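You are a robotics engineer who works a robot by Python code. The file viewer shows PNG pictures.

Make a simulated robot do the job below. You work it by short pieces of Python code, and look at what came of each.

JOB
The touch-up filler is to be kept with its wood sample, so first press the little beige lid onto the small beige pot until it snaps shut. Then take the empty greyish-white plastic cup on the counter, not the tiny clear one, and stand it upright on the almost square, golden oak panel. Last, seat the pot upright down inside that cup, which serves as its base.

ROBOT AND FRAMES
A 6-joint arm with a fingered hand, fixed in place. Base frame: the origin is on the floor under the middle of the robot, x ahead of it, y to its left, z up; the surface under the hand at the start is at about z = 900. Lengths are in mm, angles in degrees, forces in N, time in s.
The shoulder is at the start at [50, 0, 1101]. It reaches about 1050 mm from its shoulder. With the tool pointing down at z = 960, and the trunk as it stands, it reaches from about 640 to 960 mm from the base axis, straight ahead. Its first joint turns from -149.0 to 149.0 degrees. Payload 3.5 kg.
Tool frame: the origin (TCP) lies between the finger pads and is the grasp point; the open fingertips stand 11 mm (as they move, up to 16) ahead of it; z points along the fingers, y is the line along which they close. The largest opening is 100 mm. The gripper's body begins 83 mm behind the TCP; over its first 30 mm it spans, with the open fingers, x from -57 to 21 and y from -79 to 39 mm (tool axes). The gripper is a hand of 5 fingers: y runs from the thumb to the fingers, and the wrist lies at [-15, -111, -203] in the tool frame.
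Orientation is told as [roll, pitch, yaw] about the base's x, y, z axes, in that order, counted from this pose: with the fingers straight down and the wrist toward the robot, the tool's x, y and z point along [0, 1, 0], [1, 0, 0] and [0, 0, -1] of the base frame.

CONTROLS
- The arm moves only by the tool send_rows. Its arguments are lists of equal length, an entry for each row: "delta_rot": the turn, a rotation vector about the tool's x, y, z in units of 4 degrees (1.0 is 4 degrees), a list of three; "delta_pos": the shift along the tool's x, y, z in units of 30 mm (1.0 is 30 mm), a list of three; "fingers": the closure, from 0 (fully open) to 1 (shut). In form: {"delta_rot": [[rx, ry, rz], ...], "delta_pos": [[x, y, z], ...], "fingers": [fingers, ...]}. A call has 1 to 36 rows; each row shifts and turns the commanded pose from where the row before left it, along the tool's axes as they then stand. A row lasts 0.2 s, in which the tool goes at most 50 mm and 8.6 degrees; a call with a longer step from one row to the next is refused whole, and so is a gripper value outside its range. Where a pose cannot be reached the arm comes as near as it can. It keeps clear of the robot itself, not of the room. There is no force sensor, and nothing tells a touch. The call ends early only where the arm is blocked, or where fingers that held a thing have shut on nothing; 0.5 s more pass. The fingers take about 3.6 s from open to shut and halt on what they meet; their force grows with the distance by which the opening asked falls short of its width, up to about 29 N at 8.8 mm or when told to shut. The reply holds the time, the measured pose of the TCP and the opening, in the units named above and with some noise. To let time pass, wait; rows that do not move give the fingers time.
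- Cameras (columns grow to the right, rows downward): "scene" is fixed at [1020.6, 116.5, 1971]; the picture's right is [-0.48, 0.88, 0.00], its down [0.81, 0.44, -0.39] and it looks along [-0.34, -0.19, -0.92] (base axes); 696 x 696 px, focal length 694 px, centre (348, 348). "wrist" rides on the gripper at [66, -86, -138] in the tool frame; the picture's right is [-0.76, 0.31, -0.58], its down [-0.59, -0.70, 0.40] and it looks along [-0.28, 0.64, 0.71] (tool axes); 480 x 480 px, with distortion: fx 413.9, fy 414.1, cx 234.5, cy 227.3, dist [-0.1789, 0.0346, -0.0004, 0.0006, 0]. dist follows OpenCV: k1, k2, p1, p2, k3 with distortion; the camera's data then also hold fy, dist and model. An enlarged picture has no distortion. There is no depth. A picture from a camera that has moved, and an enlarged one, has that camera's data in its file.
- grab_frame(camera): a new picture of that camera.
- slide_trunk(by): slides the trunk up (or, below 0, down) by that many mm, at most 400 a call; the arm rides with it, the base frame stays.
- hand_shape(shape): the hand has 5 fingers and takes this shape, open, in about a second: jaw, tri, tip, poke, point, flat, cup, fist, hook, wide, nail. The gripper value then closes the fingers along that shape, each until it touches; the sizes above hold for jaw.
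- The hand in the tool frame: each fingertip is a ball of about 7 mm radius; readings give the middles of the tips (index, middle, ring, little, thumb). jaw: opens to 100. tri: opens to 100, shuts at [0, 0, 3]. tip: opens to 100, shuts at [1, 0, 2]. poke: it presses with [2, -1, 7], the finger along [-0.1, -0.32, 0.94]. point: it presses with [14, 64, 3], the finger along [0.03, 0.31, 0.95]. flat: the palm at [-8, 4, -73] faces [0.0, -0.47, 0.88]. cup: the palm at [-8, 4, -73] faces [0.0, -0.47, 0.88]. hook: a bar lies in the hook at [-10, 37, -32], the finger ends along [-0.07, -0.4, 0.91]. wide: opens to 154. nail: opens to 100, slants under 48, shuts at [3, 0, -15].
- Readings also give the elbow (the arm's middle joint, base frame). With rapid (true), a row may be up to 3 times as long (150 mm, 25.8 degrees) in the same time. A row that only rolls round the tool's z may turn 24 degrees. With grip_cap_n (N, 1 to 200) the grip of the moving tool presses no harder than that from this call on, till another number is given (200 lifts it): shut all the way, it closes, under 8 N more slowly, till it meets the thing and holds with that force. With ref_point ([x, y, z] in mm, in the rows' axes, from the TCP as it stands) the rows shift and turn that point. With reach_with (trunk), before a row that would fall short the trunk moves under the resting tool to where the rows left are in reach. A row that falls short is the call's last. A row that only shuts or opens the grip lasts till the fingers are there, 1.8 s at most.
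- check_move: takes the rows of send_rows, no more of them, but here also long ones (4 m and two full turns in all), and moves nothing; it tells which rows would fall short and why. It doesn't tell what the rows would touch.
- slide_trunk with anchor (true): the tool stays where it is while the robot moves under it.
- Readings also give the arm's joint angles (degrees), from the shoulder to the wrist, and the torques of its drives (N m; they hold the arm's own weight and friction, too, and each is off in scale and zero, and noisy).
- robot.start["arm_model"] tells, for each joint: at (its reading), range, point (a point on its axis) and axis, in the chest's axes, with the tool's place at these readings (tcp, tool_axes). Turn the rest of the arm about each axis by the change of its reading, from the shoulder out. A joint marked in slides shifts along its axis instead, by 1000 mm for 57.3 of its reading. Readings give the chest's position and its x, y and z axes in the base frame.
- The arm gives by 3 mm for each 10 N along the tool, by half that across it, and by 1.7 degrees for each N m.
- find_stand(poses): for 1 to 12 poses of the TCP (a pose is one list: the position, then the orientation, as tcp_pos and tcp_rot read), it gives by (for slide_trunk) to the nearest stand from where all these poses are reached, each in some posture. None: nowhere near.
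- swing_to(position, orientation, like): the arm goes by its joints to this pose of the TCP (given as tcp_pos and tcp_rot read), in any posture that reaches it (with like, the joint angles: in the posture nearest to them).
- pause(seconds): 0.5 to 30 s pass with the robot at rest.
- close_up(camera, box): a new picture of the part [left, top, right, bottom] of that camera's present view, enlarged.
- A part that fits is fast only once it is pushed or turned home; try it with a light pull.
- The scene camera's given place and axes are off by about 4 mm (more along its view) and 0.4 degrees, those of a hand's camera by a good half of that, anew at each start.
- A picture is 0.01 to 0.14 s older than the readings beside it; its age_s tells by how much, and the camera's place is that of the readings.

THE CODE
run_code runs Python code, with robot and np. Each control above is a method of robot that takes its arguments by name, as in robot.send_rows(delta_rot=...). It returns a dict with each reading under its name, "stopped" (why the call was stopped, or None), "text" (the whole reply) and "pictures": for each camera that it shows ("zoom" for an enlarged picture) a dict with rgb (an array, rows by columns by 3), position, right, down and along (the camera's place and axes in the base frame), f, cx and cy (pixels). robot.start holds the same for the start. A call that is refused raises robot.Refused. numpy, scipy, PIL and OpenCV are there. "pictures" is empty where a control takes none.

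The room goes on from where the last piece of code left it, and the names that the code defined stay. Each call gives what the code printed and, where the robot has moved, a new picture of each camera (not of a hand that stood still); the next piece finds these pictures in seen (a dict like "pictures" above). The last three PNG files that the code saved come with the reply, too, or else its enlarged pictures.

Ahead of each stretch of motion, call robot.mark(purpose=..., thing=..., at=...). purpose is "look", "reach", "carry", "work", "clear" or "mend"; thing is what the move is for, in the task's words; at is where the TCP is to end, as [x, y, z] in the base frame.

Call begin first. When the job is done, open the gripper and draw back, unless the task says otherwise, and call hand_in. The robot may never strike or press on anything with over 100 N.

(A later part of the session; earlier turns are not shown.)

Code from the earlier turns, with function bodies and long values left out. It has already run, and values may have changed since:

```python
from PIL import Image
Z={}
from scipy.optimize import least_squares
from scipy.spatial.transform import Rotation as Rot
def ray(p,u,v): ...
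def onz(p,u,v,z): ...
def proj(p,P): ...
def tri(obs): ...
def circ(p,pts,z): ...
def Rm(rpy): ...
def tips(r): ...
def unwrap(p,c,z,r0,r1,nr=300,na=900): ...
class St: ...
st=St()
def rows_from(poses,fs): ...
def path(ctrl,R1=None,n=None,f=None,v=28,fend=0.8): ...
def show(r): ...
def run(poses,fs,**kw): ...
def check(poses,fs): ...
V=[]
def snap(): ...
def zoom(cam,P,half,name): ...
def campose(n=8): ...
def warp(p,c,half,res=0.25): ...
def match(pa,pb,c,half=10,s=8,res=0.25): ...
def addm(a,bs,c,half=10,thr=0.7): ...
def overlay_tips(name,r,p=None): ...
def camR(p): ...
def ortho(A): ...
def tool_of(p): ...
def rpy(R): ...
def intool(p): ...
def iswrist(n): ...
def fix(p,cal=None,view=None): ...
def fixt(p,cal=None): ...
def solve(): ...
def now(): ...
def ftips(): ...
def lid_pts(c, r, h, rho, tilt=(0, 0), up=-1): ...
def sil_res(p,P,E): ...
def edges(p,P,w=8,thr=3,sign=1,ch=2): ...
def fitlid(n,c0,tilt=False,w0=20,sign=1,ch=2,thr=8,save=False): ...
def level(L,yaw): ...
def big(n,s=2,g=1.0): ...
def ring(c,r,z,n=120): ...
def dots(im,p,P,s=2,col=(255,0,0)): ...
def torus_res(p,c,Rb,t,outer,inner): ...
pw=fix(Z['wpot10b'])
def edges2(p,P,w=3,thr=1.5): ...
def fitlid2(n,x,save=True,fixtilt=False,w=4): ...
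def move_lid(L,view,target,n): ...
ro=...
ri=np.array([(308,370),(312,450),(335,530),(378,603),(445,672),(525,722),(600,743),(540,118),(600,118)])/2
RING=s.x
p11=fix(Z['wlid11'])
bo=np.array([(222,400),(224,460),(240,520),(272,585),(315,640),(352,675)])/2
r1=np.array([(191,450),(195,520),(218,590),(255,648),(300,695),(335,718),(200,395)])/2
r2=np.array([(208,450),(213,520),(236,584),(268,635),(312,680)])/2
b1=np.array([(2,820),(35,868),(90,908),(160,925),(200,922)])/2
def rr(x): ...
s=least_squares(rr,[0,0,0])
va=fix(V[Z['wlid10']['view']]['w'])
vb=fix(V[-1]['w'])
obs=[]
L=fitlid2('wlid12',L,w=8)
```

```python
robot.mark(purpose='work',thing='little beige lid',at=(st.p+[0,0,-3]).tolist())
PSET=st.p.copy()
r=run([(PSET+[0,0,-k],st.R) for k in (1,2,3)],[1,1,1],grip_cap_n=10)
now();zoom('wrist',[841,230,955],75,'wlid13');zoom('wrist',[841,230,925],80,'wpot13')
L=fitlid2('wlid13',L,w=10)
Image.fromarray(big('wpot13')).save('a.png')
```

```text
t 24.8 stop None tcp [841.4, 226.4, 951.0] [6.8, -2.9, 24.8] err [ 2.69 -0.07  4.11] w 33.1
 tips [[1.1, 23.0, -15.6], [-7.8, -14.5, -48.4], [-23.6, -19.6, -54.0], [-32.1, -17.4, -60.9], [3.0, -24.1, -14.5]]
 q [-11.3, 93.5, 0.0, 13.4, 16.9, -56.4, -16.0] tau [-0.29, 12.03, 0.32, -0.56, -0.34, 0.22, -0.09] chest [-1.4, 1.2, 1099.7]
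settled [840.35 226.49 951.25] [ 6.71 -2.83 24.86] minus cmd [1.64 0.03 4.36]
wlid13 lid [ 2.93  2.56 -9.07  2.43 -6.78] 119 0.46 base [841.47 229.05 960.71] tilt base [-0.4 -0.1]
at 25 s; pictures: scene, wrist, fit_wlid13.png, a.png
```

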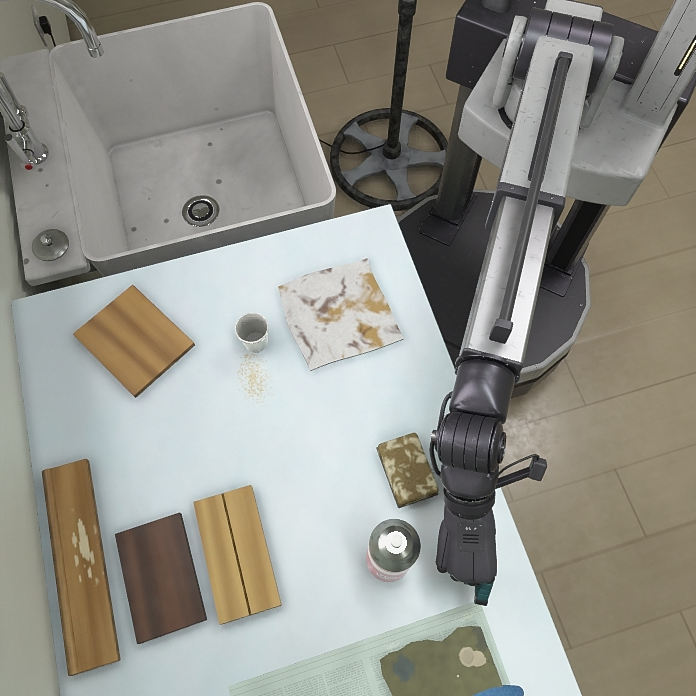

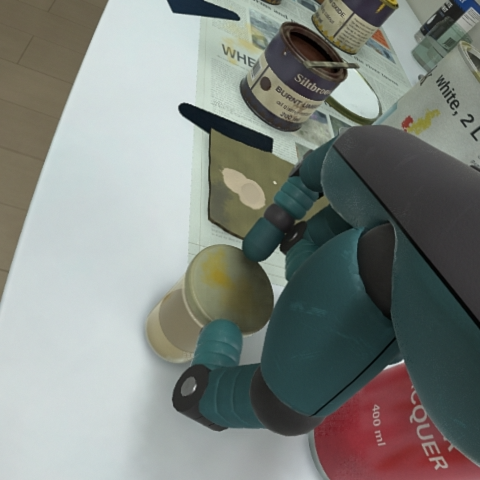

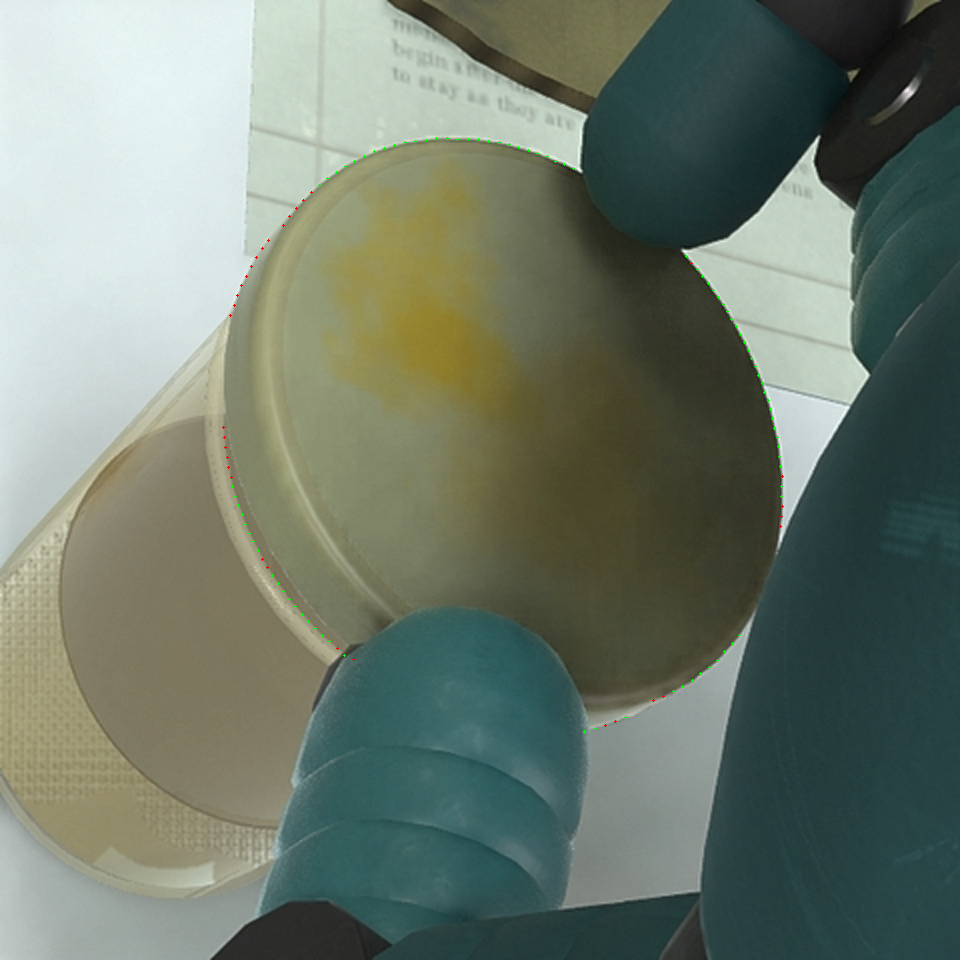

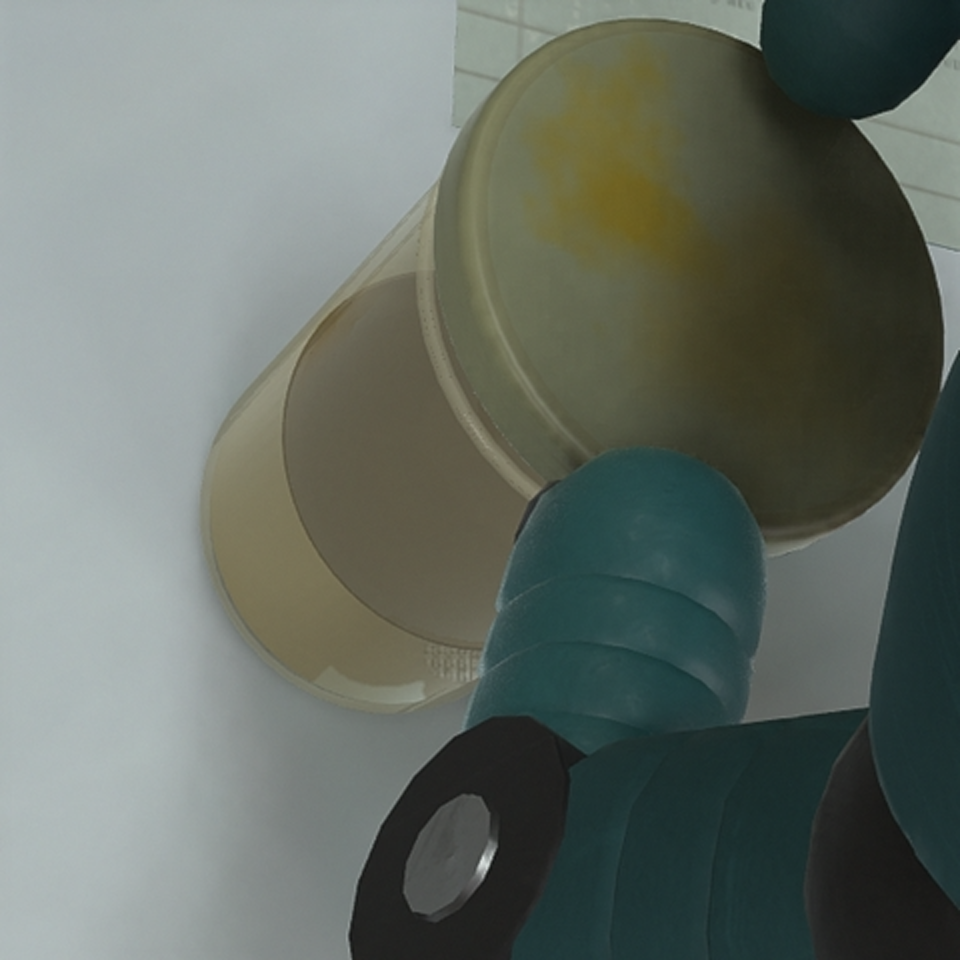

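```python
robot.mark(purpose='work',thing='little beige lid',at=(PSET+[0,0,-3]).tolist())
r=run([(PSET+[0,0,-k],st.R) for k in (4.3,5.7,7)],[1,1,1])
now();zoom('wrist',[841,230,955],75,'wlid14');zoom('wrist',[841,230,925],80,'wpot14')
L=fitlid2('wlid14',L,w=10)
Image.fromarray(big('wpot14')).save('a.png')
```

```text
t 25.6 stop None tcp [841.5, 227.1, 950.2] [6.7, -2.9, 24.9] err [2.79 0.63 7.31] w 33.9
 tips [[1.1, 23.0, -15.6], [-8.3, -15.1, -49.5], [-21.6, -19.2, -55.5], [-32.2, -17.0, -62.6], [3.0, -24.1, -14.5]]
 q [-11.4, 93.4, 0.0, 13.4, 16.7, -56.4, -15.9] tau [-0.47, 6.37, 0.23, -2.02, -0.68, -0.68, -0.24] chest [-1.7, 1.2, 1099.7]
settled [840.43 225.57 950.97] [ 6.62 -2.73 24.86] minus cmd [ 1.72 -0.9   8.08]
wlid14 lid [ 2.72  3.01 -9.44  3.77 -5.98] 124 0.17 base [842.06 228.11 960.79] tilt base [ 1.2  -0.14]
at 26 s; pictures: scene, wrist, fit_wlid14.png, a.png
```

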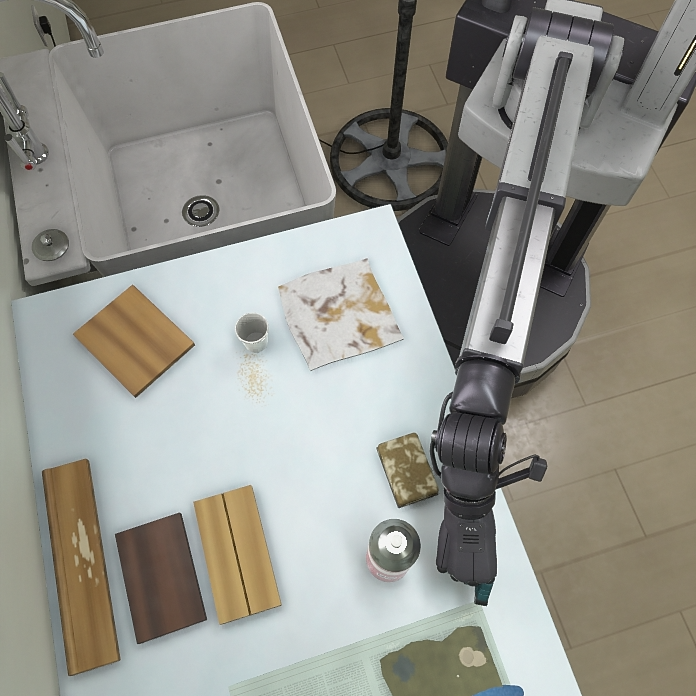

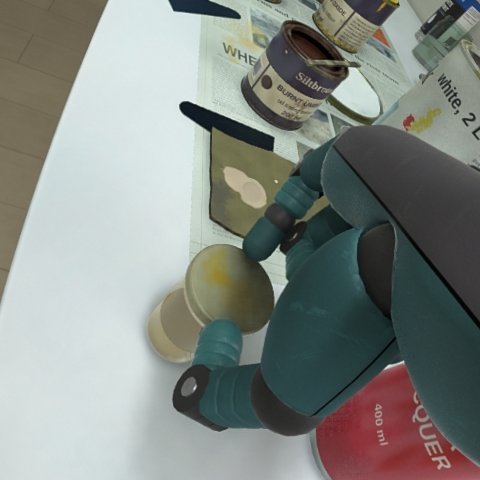

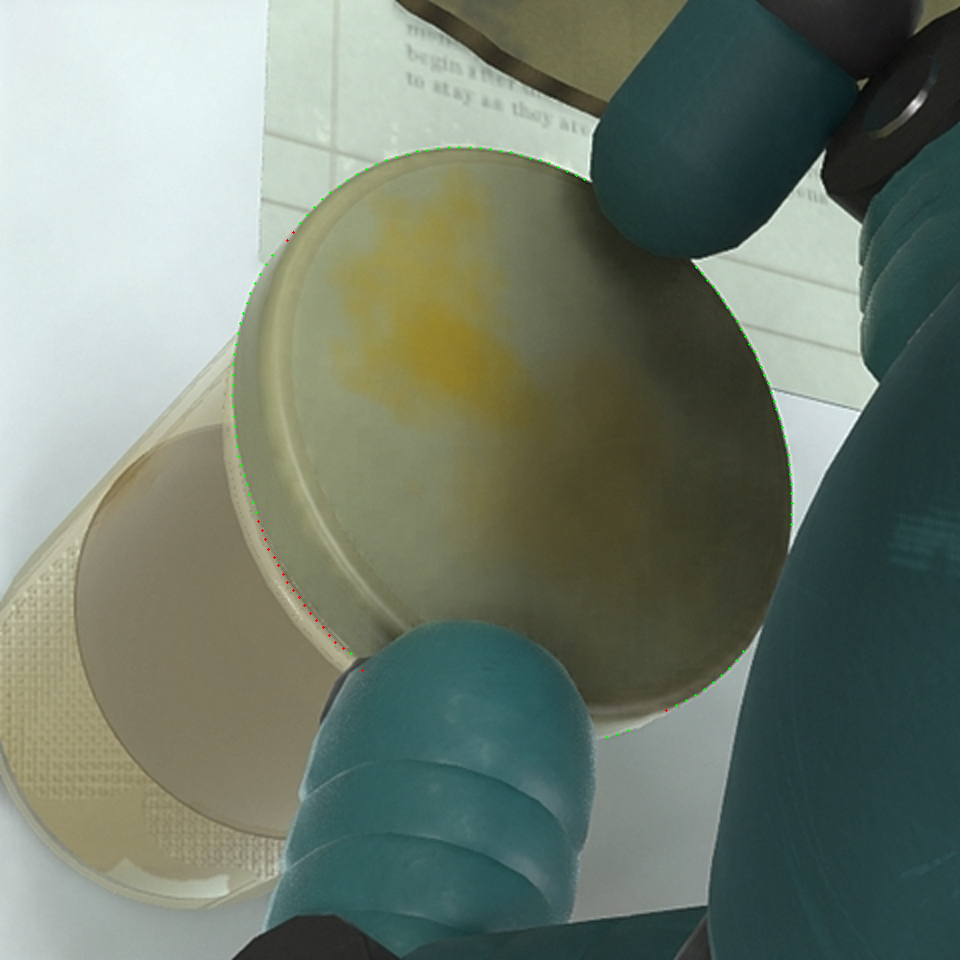

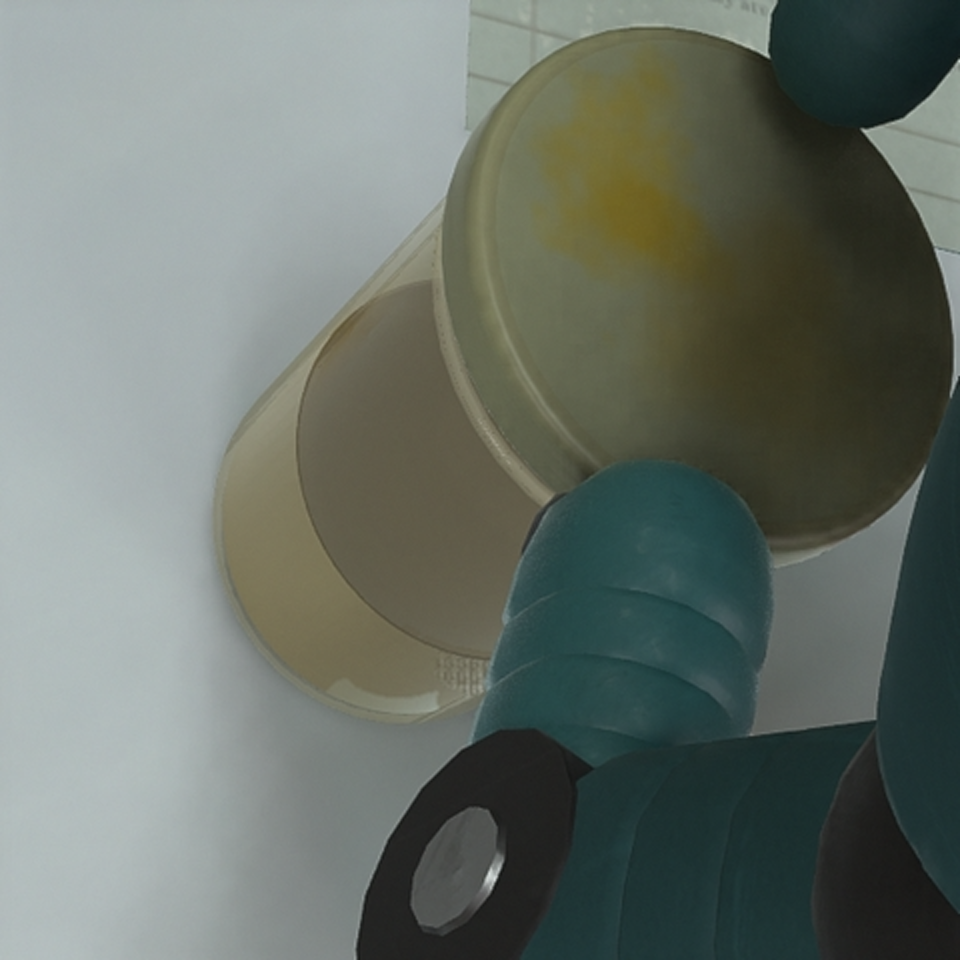

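```python
r=run([(PSET+[0,0,-k],st.R) for k in (8.7,10.4,12)],[1,1,1])
now();zoom('wrist',[841,230,955],75,'wlid15');zoom('wrist',[841,230,925],80,'wpot15')
L=fitlid2('wlid15',L,w=10)
Image.fromarray(big('wpot15')).save('a.png')
```

```text
t 26.5 stop None tcp [841.0, 227.3, 948.4] [6.7, -3.1, 24.8] err [ 2.29  0.83 10.51] w 35.3
 tips [[2.0, 24.4, -16.0], [-8.3, -15.1, -49.5], [-21.6, -19.2, -55.5], [-32.2, -17.0, -62.6], [1.6, -24.4, -15.8]]
 q [-11.3, 93.2, 0.0, 13.4, 17.0, -56.0, -16.1] tau [-0.2, 0.73, 0.38, -2.17, -1.31, -1.4, -0.28] chest [-2.3, 0.2, 1100.8]
settled [840.77 226.34 949.11] [ 6.67 -3.09 24.79] minus cmd [ 2.06 -0.12 11.22]
wlid15 lid [  2.99   3.18 -10.7    4.65  -5.89] 116 0.19 base [842.39 228.99 960.24] tilt base [ 1.72 -0.05]
at 27 s; pictures: scene, wrist, fit_wlid15.png, a.png
```

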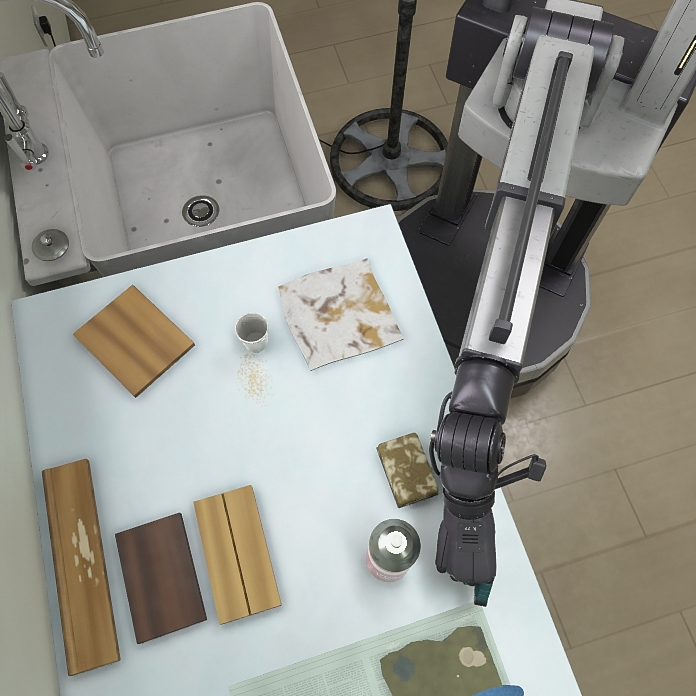

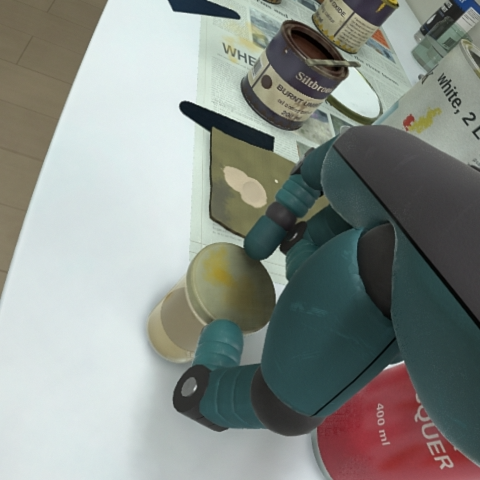

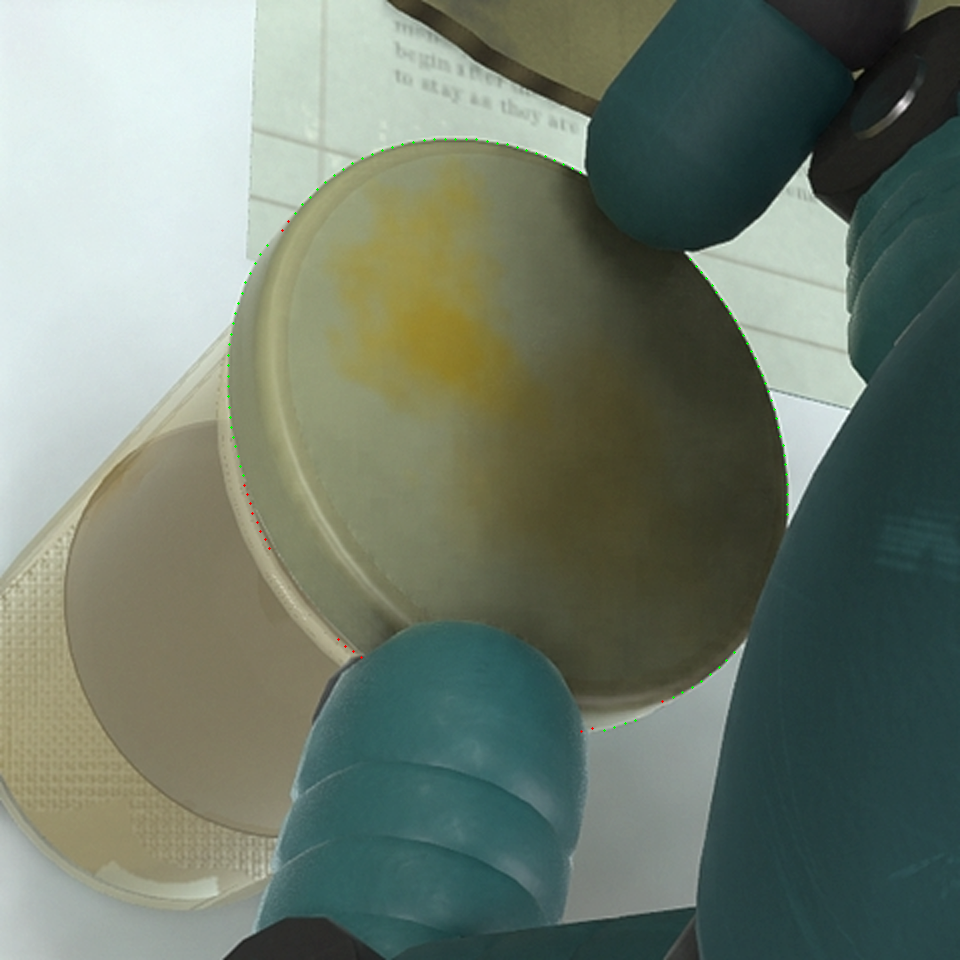

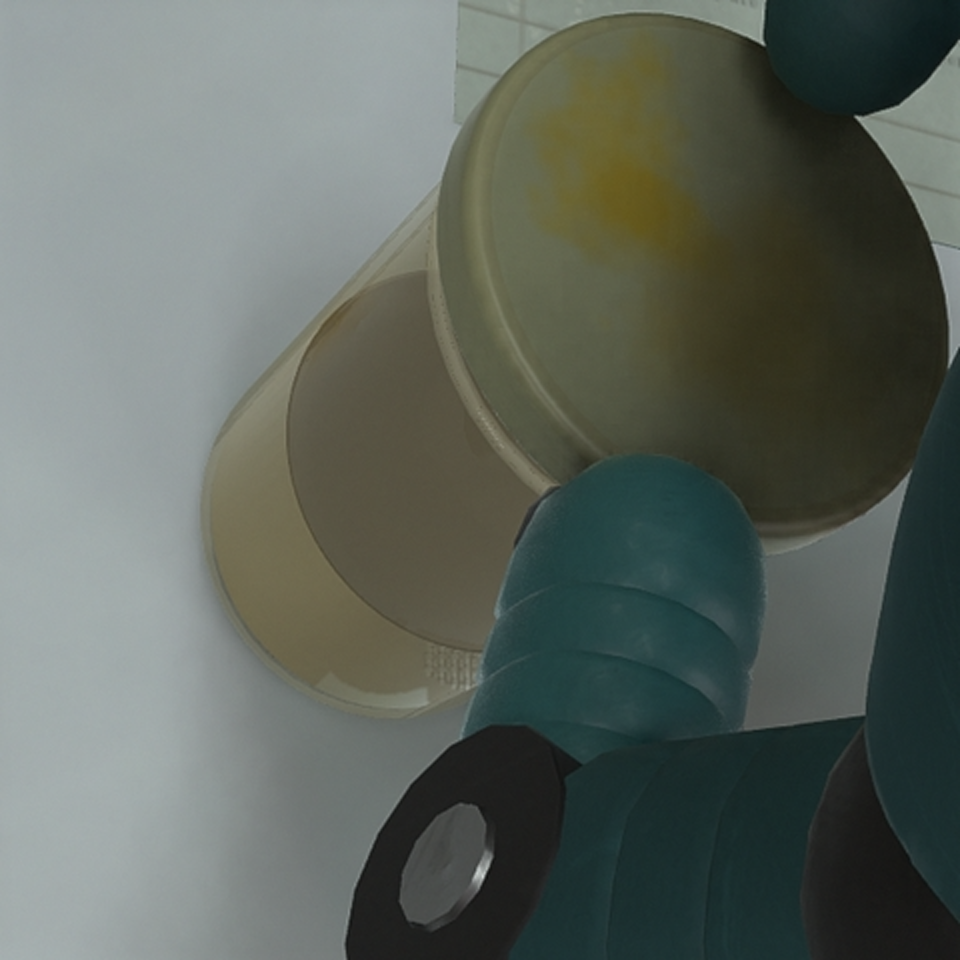

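```python
robot.mark(purpose='work',thing='little beige lid',at=(PSET+[0,0,6]).tolist())
r=run([(PSET+[0,0,k],st.R) for k in (-7,-2,2,5)],[1,1,1,1],grip_cap_n=8)
now();zoom('wrist',[841,230,960],75,'wlid16');zoom('wrist',[841,230,928],80,'wpot16')
L=fitlid2('wlid16',L,w=12)
Image.fromarray(big('wpot16')).save('a.png')
```

```text
t 27.9 stop None tcp [840.3, 227.7, 954.8] [6.6, -2.4, 24.9] err [ 1.59  1.23 -0.09] w 32.3
 tips [[2.6, 24.1, -14.2], [-8.3, -15.1, -49.5], [-21.6, -19.2, -55.5], [-32.2, -17.0, -62.6], [2.1, -24.0, -14.6]]
 q [-11.4, 94.0, 0.0, 13.4, 16.5, -57.3, -15.6] tau [-0.55, 18.51, 0.41, 1.01, 0.25, 1.12, 0.0] chest [0.1, 1.1, 1100.7]
settled [840.34 225.65 955.53] [ 6.6  -2.33 24.76] minus cmd [ 1.63 -0.82  0.65]
wlid16 lid [ 2.78  3.28 -8.94  5.43 -7.3 ] 128 0.22 base [842.24 228.44 964.86] tilt base [2.5  1.94]
at 28 s; pictures: scene, wrist, fit_wlid16.png, a.png
```

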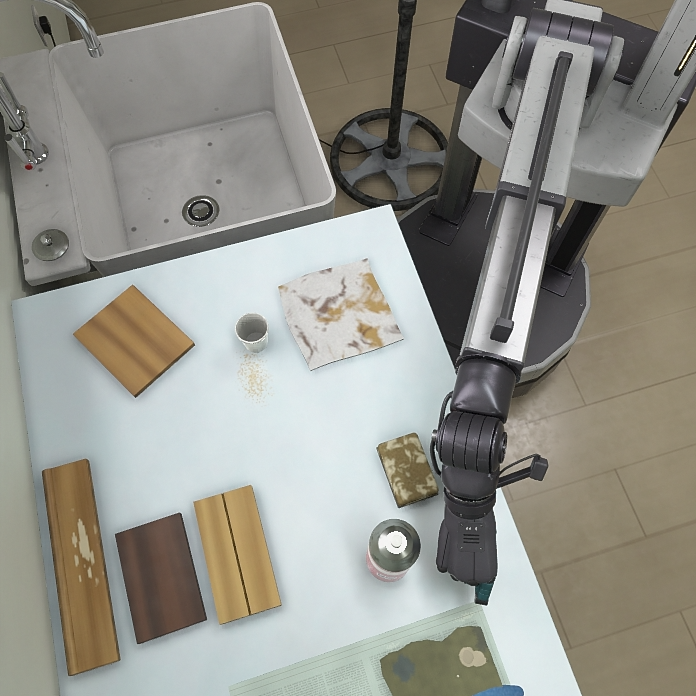

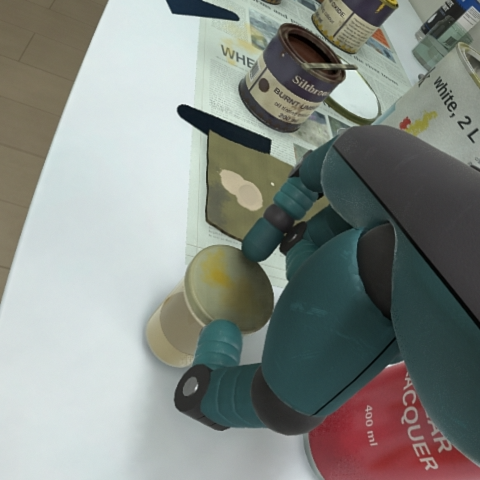

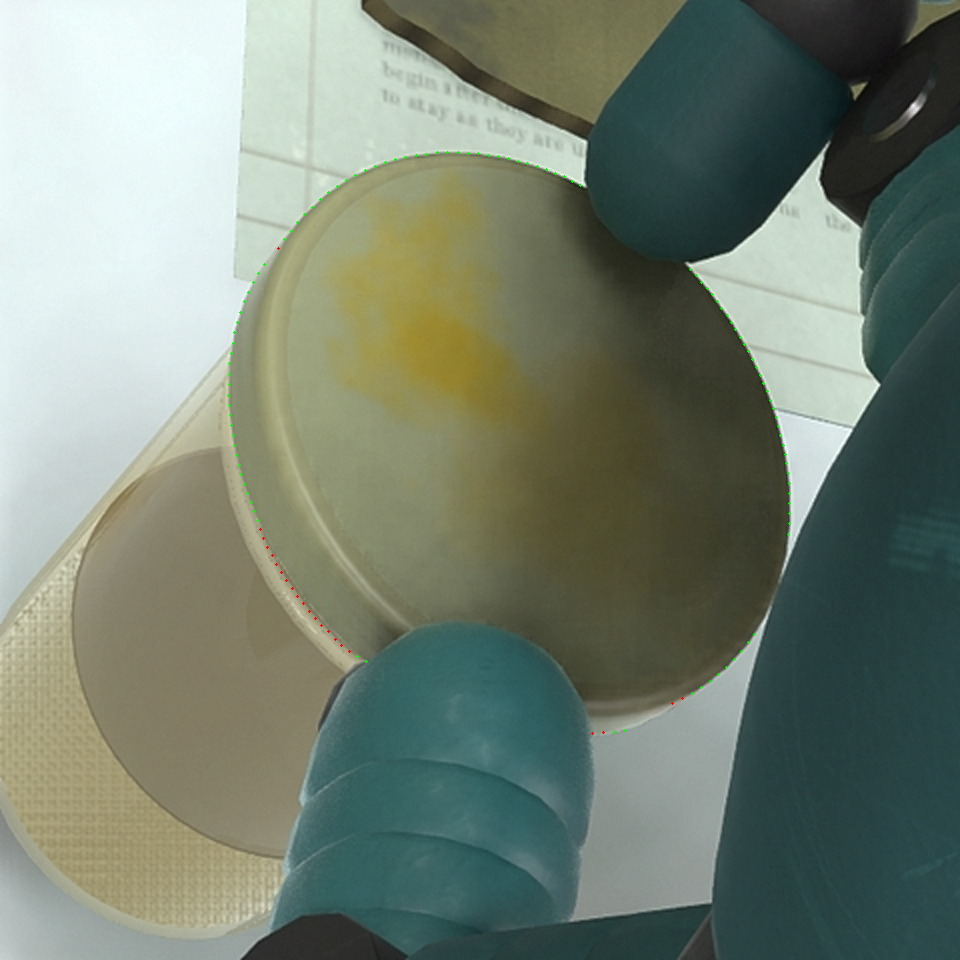

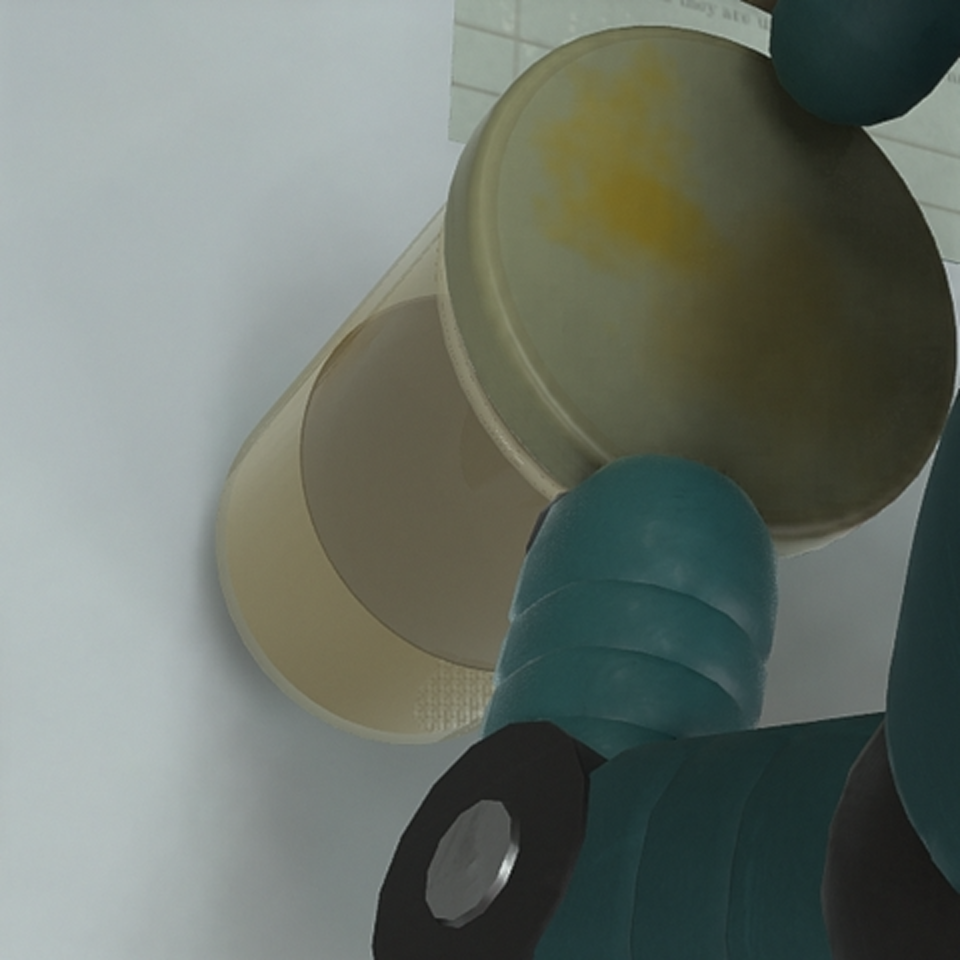

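```python
robot.mark(purpose='carry',thing='small beige pot',at=(PSET+[0,0,0]).tolist())
LHANG=L.copy()
Lh=L.copy();Lh[3:]=[4.4,-6.9]
r=run(*move_lid(Lh,'wlid16',[842.0,228.4,964.86-5.4],3))
now();zoom('wrist',[841,230,958],75,'wlid17');L=fitlid2('wlid17',L,w=12,save=False)
RPOT=st.R.copy();PPOT=st.p.copy()
robot.mark(purpose='clear',thing='small beige pot',at=(st.p+[0,0,45]).tolist())
poses,fs=path([st.p+[0,0,30],st.p+[-8,0,48]],n=4,f=0.53,fend=0.01)
r=run([(st.p.copy(),st.R)]+poses,[0.53]+fs)
now();zoom('wrist',[841,230,940],70,'wpot18');zoom('scene',[680,-241,930],40,'scup');
```

```text
t 28.8 stop None tcp [840.0, 226.2, 950.4] [6.8, -4.4, 24.7] err [ 1.25 -0.41  1.01] w 32.3
 tips [[2.6, 24.1, -14.2], [-8.3, -15.1, -49.5], [-21.6, -19.2, -55.5], [-32.2, -17.0, -62.6], [2.1, -24.0, -14.6]]
 q [-11.2, 93.3, 0.0, 13.0, 17.5, -54.8, -16.7] tau [-0.4, 17.25, 0.31, 0.5, 0.28, 0.98, -0.03] chest [0.0, 1.1, 1100.7]
settled [840.56 225.61 950.29] [ 6.57 -4.36 24.85] minus cmd [ 1.82 -1.    0.91]
wlid17 lid [ 2.78  3.27 -9.03  5.54 -7.18] 125 0.23 base [842.16 228.25 959.8 ] tilt base [0.79 1.06]
t 31.1 stop None tcp [832.1, 226.5, 998.4] [6.8, -4.4, 24.7] err [ 1.35 -0.11  1.01] w 47.5
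 tips [[1.7, 30.9, -14.0], [-8.9, -12.6, -31.8], [-24.1, -15.8, -40.8], [-33.1, -15.2, -48.1], [1.6, -30.6, -13.5]]
 q [-11.3, 97.2, 0.0, 12.9, 16.7, -58.5, -15.2] tau [-0.06, 17.86, 0.28, 2.55, 0.32, 1.13, -0.05] chest [0.1, 1.1, 1100.7]
settled [832.32 224.34 998.47] [ 6.74 -4.37 24.76] minus cmd [ 1.57 -2.27  1.08]
at 31 s; pictures: scene, wrist, 142_zoom.png, 146_zoom.png, 147_zoom.png
```

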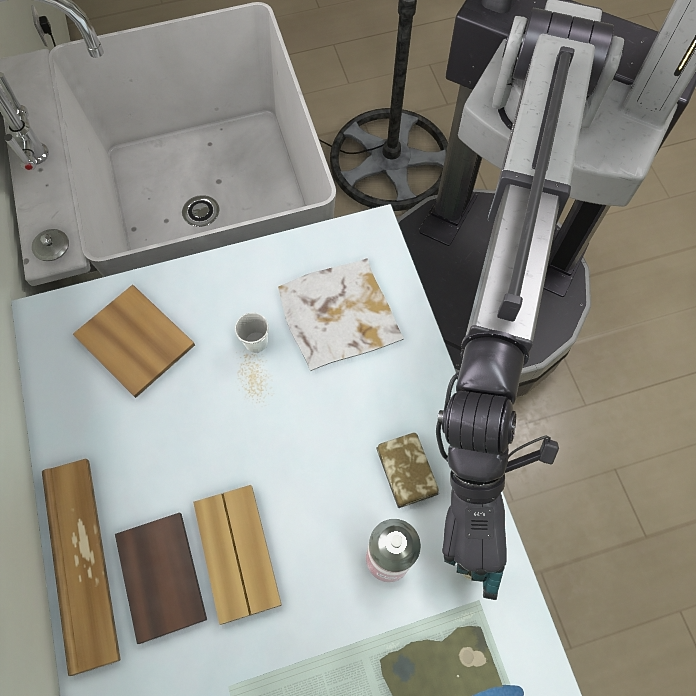

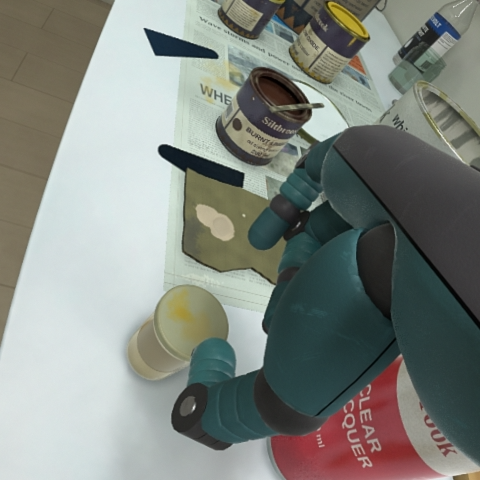

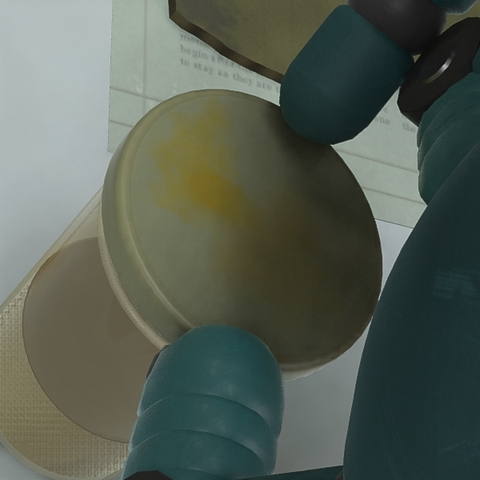

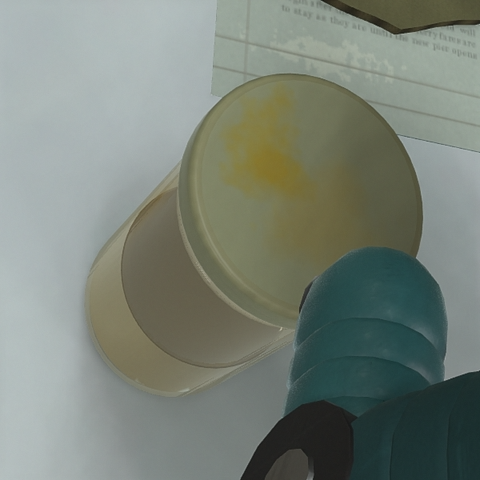

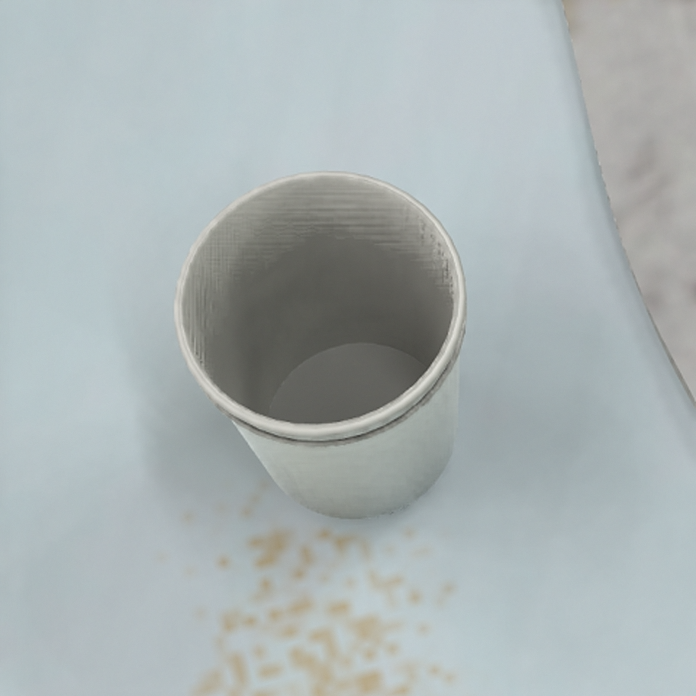

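```python
a,b=tool_of(Z['wpot18'])
x0=np.r_[b.T@(np.array([841.8,227,959.8])-a),4.5,-6.5];Lp=fitlid2('wpot18',x0,w=12,save=False)
CR=[(201,320),(355,181),(493,305),(340,447),(250,215),(455,218),(445,405),(240,408)]
CB=[(380,527),(330,515),(430,516),(465,488),(482,450),(305,495)]
for z in (954,957,960):print('cup rim',z,circ(fix(Z['cup']),CR,z),circ(fix(Z['wcup']),[(255,78),(389,220),(278,337),(162,195),(200,100),(340,110),(345,312),(195,285)],z))
print(circ(fix(Z['cup']),CB,899.5),circ(fix(Z['wcup']),[(77,265),(82,233),(85,300),(105,328),(130,344),(150,349)],899.5))
pp=fix(Z['panel'])
for lo,hi in (((653,374),(645,360)),((356,636),(349,623))):
    B=onz(pp,*lo,899.3);zs=np.arange(900,925,.1);e=[np.linalg.norm(proj(pp,np.r_[B[:2],z])[0]-hi) for z in zs];print('panel top',zs[np.argmin(e)],min(e))
pc=np.array([onz(pp,u,v,911) for u,v in [(342,72),(44,318),(350,625),(645,360)]]);print(pc,pc.mean(0))
def canclear(poses,ymax=67):
    box=np.array([[x,y,z] for x in (-58,-17,24) for y in (-68,-30,0,30,ymax) for z in (-127,-20)])
    return [int(np.linalg.norm((q+box@Q.T)[:,:2]-[885.5,114.7],axis=1).min()-34) for q,Q in poses]
poses,fs=path([[700,215,1050],[679,-200,1075],[678,-241,1000]],Rm([0,0,-25]),v=44)
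print(len(poses),canclear(poses));check(poses,fs)
```

```text
wpot18 lid [-6.45  5.24 38.82  4.49 -6.6 ] 148 0.01 base [840.55 226.1  959.68] tilt base [ 0.15 -0.07]
cup rim 954 (array([ 676.94, -242.72]), np.float64(27.181904184990486), np.float64(0.2226656787682262)) (array([ 680.86, -243.29]), np.float64(27.063455458018254), np.float64(0.33231227062071667))
cup rim 957 (array([ 677.95, -241.67]), np.float64(27.101786827951603), np.float64(0.22200938237475062)) (array([ 679.31, -242.22]), np.float64(26.829222704325424), np.float64(0.3294361257636897))
cup rim 960 (array([ 678.96, -240.61]), np.float64(27.021669470927204), np.float64(0.22135308598122733)) (array([ 677.76, -241.14]), np.float64(26.59498995064043), np.float64(0.32655998090665006))
(array([ 677.87, -241.48]), np.float64(19.263317547053543), np.float64(0.09850694198735736)) (array([ 678.46, -241.7 ]), np.float64(18.875031526114203), np.float64(0.013352648538173957))
panel top 911.4000000000026 0.8091760252397642
panel top 910.2000000000023 3.1368582446094964
[[ 689.21 -482.45  911.  ]
 [ 814.16 -516.5   911.  ]
 [ 855.57 -362.1   911.  ]
 [ 731.29 -329.32  911.  ]] [ 772.56 -422.59  911.  ]
19 [20, 20, 20, 9, 11, 26, 49, 66, 88, 119, 156, 195, 232, 267, 298, 323, 341, 349, 352]
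every row is in reach
fingertips at the last pose, as now bent (base frame): [[708.0, -253.0, 1015.0], [665.0, -244.0, 1033.0], [655.0, -256.0, 1042.0], [651.0, -264.0, 1050.0], [652.0, -227.0, 1014.0]]
at 31 s; pictures: scene, wrist
```

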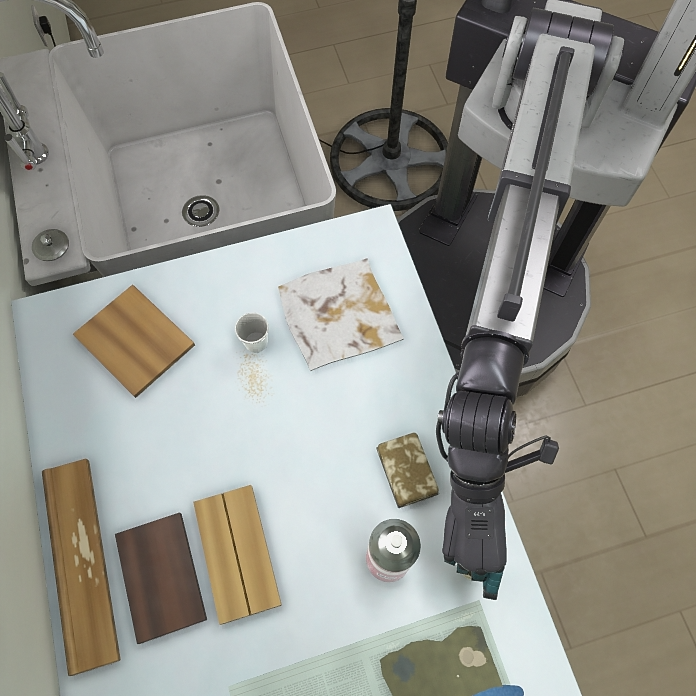

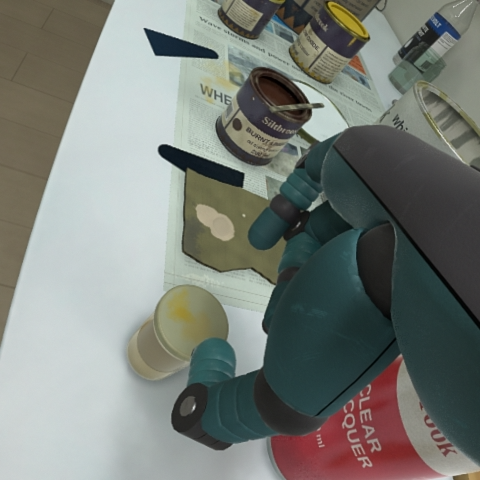

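```python
robot.mark(purpose='reach',thing='empty greyish-white plastic cup',at=[678,-241.5,948])
poses,fs=path([[650,250,1040],[677,-215,1075],[677.5,-241.5,995]],Rm([0,0,-25]),v=44,f=0.0)
fs=[0.53]*5+list(np.linspace(0.53,0,len(poses)-5))
print(canclear(poses));check(poses,fs)
r=run(poses,fs,grip_cap_n=200)
r=robot.hand_shape(shape='tri');st.f=0;show(r)
now();zoom('wrist',[678,-241.5,935],80,'wcup20');
```

```text
[21, 24, 31, 27, 29, 40, 59, 80, 93, 113, 142, 175, 210, 245, 277, 305, 328, 344, 351, 352]
every row is in reach
fingertips at the last pose, as now bent (base frame): [[708.0, -254.0, 1010.0], [665.0, -244.0, 1028.0], [655.0, -256.0, 1037.0], [651.0, -265.0, 1045.0], [652.0, -227.0, 1009.0]]
t 35.5 stop None tcp [680.4, -242.7, 995.3] [0.3, 0.1, -24.6] err [ 2.9 -1.2  0.3] w 98.5
 tips [[0.5, 55.1, 0.2], [-8.9, -12.6, -31.8], [-24.1, -15.8, -40.8], [-33.1, -15.2, -48.1], [-0.1, -56.9, 3.3]]
 q [21.9, 99.9, 0.0, 5.3, -1.6, -63.0, 3.1] tau [-0.87, 14.65, 0.37, 3.48, -0.14, 1.21, 0.05] chest [-1.7, -0.3, 1101.4]
t 36.4 stop None tcp [678.8, -242.8, 995.4] [0.3, 0.1, -24.6] err [ 1.3 -1.3  0.4] w 86.8
 tips [[7.2, 55.1, 0.4], [-8.8, 49.3, 3.4], [-24.1, -15.8, -40.8], [-33.1, -15.2, -48.1], [0.2, -58.0, 2.7]]
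 q [21.9, 99.9, 0.0, 5.2, -1.6, -62.9, 3.1] tau [-0.5, 14.27, 0.3, 3.97, -0.08, 1.18, -0.01] chest [-1.7, -0.3, 1101.4]
settled [ 677.68 -242.79  996.27] [  0.25   0.03 -24.72] minus cmd [ 0.18 -1.29  1.27]
at 37 s; pictures: scene, wrist, 156_zoom.png
```

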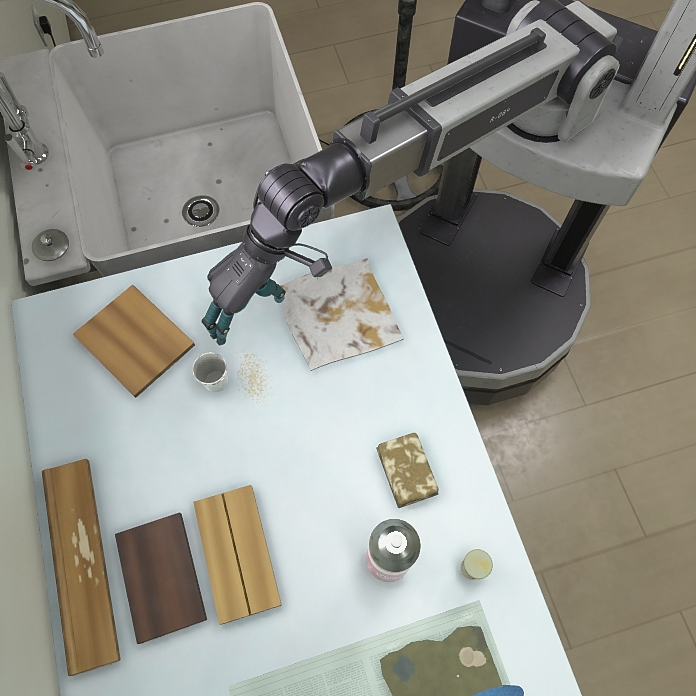

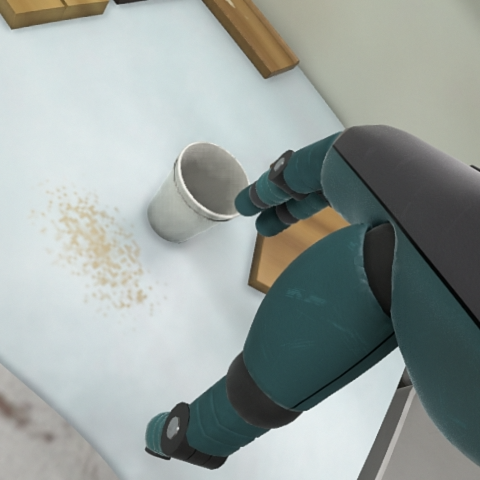

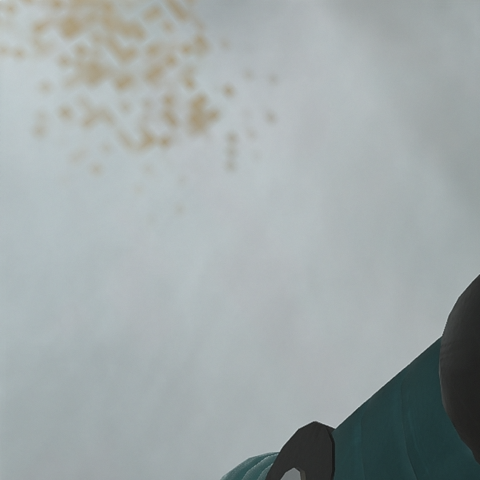

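```python
now();c=onz(fix(V[-1]['s']),210,370,950);print(c)
zoom('scene',[c[0]+5,c[1],935],40,'scup21');zoom('wrist',[c[0],c[1],935],70,'wcup21');
```

```text
settled [ 677.75 -242.78  996.26] [  0.25   0.04 -24.72] minus cmd [ 0.25 -1.28  1.26]
[ 769.72 -264.1   950.  ]
at 39 s; pictures: 160_zoom.png, 161_zoom.png
```

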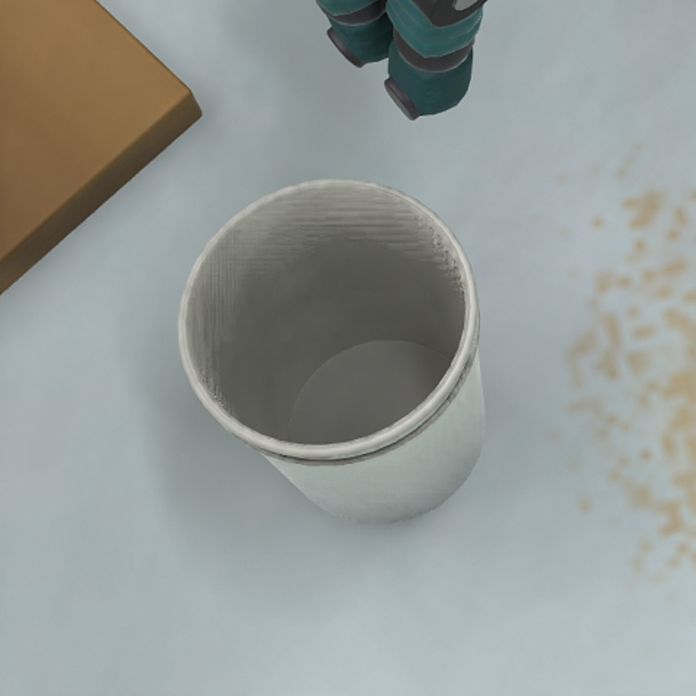

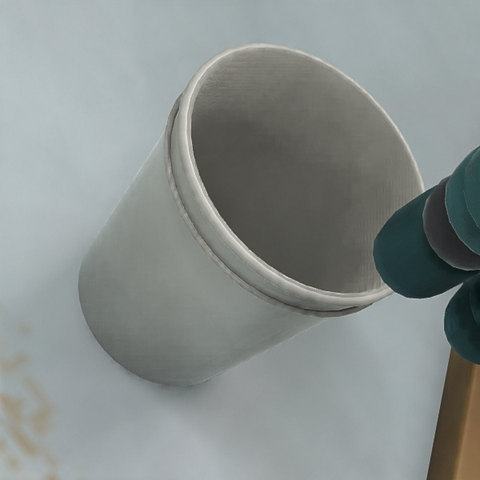

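```python
old=Z['wcup21']['rgb'].astype(float)
now();zoom('wrist',[c[0],c[1],935],70,'wcup22');print(np.abs(Z['wcup22']['rgb']-old).mean(),np.abs(Z['wcup22']['rgb']-old).max())
sr=[(178,335),(335,179),(480,310),(315,457),(228,222),(440,218),(430,412),(215,415)]
sb=[(380,523),(335,514),(430,508),(466,475),(486,420),(305,493)]
wr=[(258,43),(181,125),(205,68),(330,67),(390,120),(421,178),(340,305),(280,287),(225,240),(192,182)]
wb=[(78,282),(88,325),(115,362),(150,381),(185,386)]
for z in (954,957,960):print('rim',z,circ(fix(Z['scup21']),sr,z),circ(fix(Z['wcup21']),wr,z))
print('base',circ(fix(Z['scup21']),sb,899.5),circ(fix(Z['wcup21']),wb,899.5))
for z in (900,901,902,904):print('floor',z,circ(fix(Z['scup21']),[(390,339),(345,350),(310,378),(291,420),(425,345),(448,357)],z))
ftips()
```

```text
settled [ 677.65 -242.78  996.26] [  0.25   0.04 -24.72] minus cmd [ 0.15 -1.28  1.26]
5.137398726851852 56.0
rim 954 (array([ 768.53, -264.4 ]), np.float64(27.07573739767433), np.float64(0.14217497603884025)) (array([ 773.16, -267.14]), np.float64(27.46622584675273), np.float64(0.23351953166608644))
rim 957 (array([ 769.27, -263.28]), np.float64(26.995932962153407), np.float64(0.1417559221256386)) (array([ 770.72, -265.17]), np.float64(27.01233131606304), np.float64(0.2296604926110701))
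rim 960 (array([ 770.01, -262.16]), np.float64(26.9161285266243), np.float64(0.14133686821245178)) (array([ 768.28, -263.2 ]), np.float64(26.55843678537788), np.float64(0.22580145355610468))
base (array([ 769.04, -263.65]), np.float64(19.310057656437284), np.float64(0.12147345648997135)) (array([ 769.8 , -264.16]), np.float64(19.00734032787762), np.float64(0.11086766091923718))
floor 900 (array([ 769.25, -263.06]), np.float64(17.948196921627993), np.float64(0.03027743312524502))
floor 901 (array([ 769.48, -262.7 ]), np.float64(17.93145151842597), np.float64(0.030249184726305257))
floor 902 (array([ 769.72, -262.35]), np.float64(17.914706115199706), np.float64(0.030220936327400125))
floor 904 (array([ 770.19, -261.64]), np.float64(17.881215308749862), np.float64(0.03016443952954915))
every row is in reach
fingertips at the last pose, as now bent (base frame): [[733.0, -257.0, 996.0], [727.0, -274.0, 992.0], [655.0, -256.0, 1037.0], [651.0, -265.0, 1045.0], [627.0, -217.0, 993.0]]
at 42 s; pictures: scene, wrist, 164_zoom.png
```

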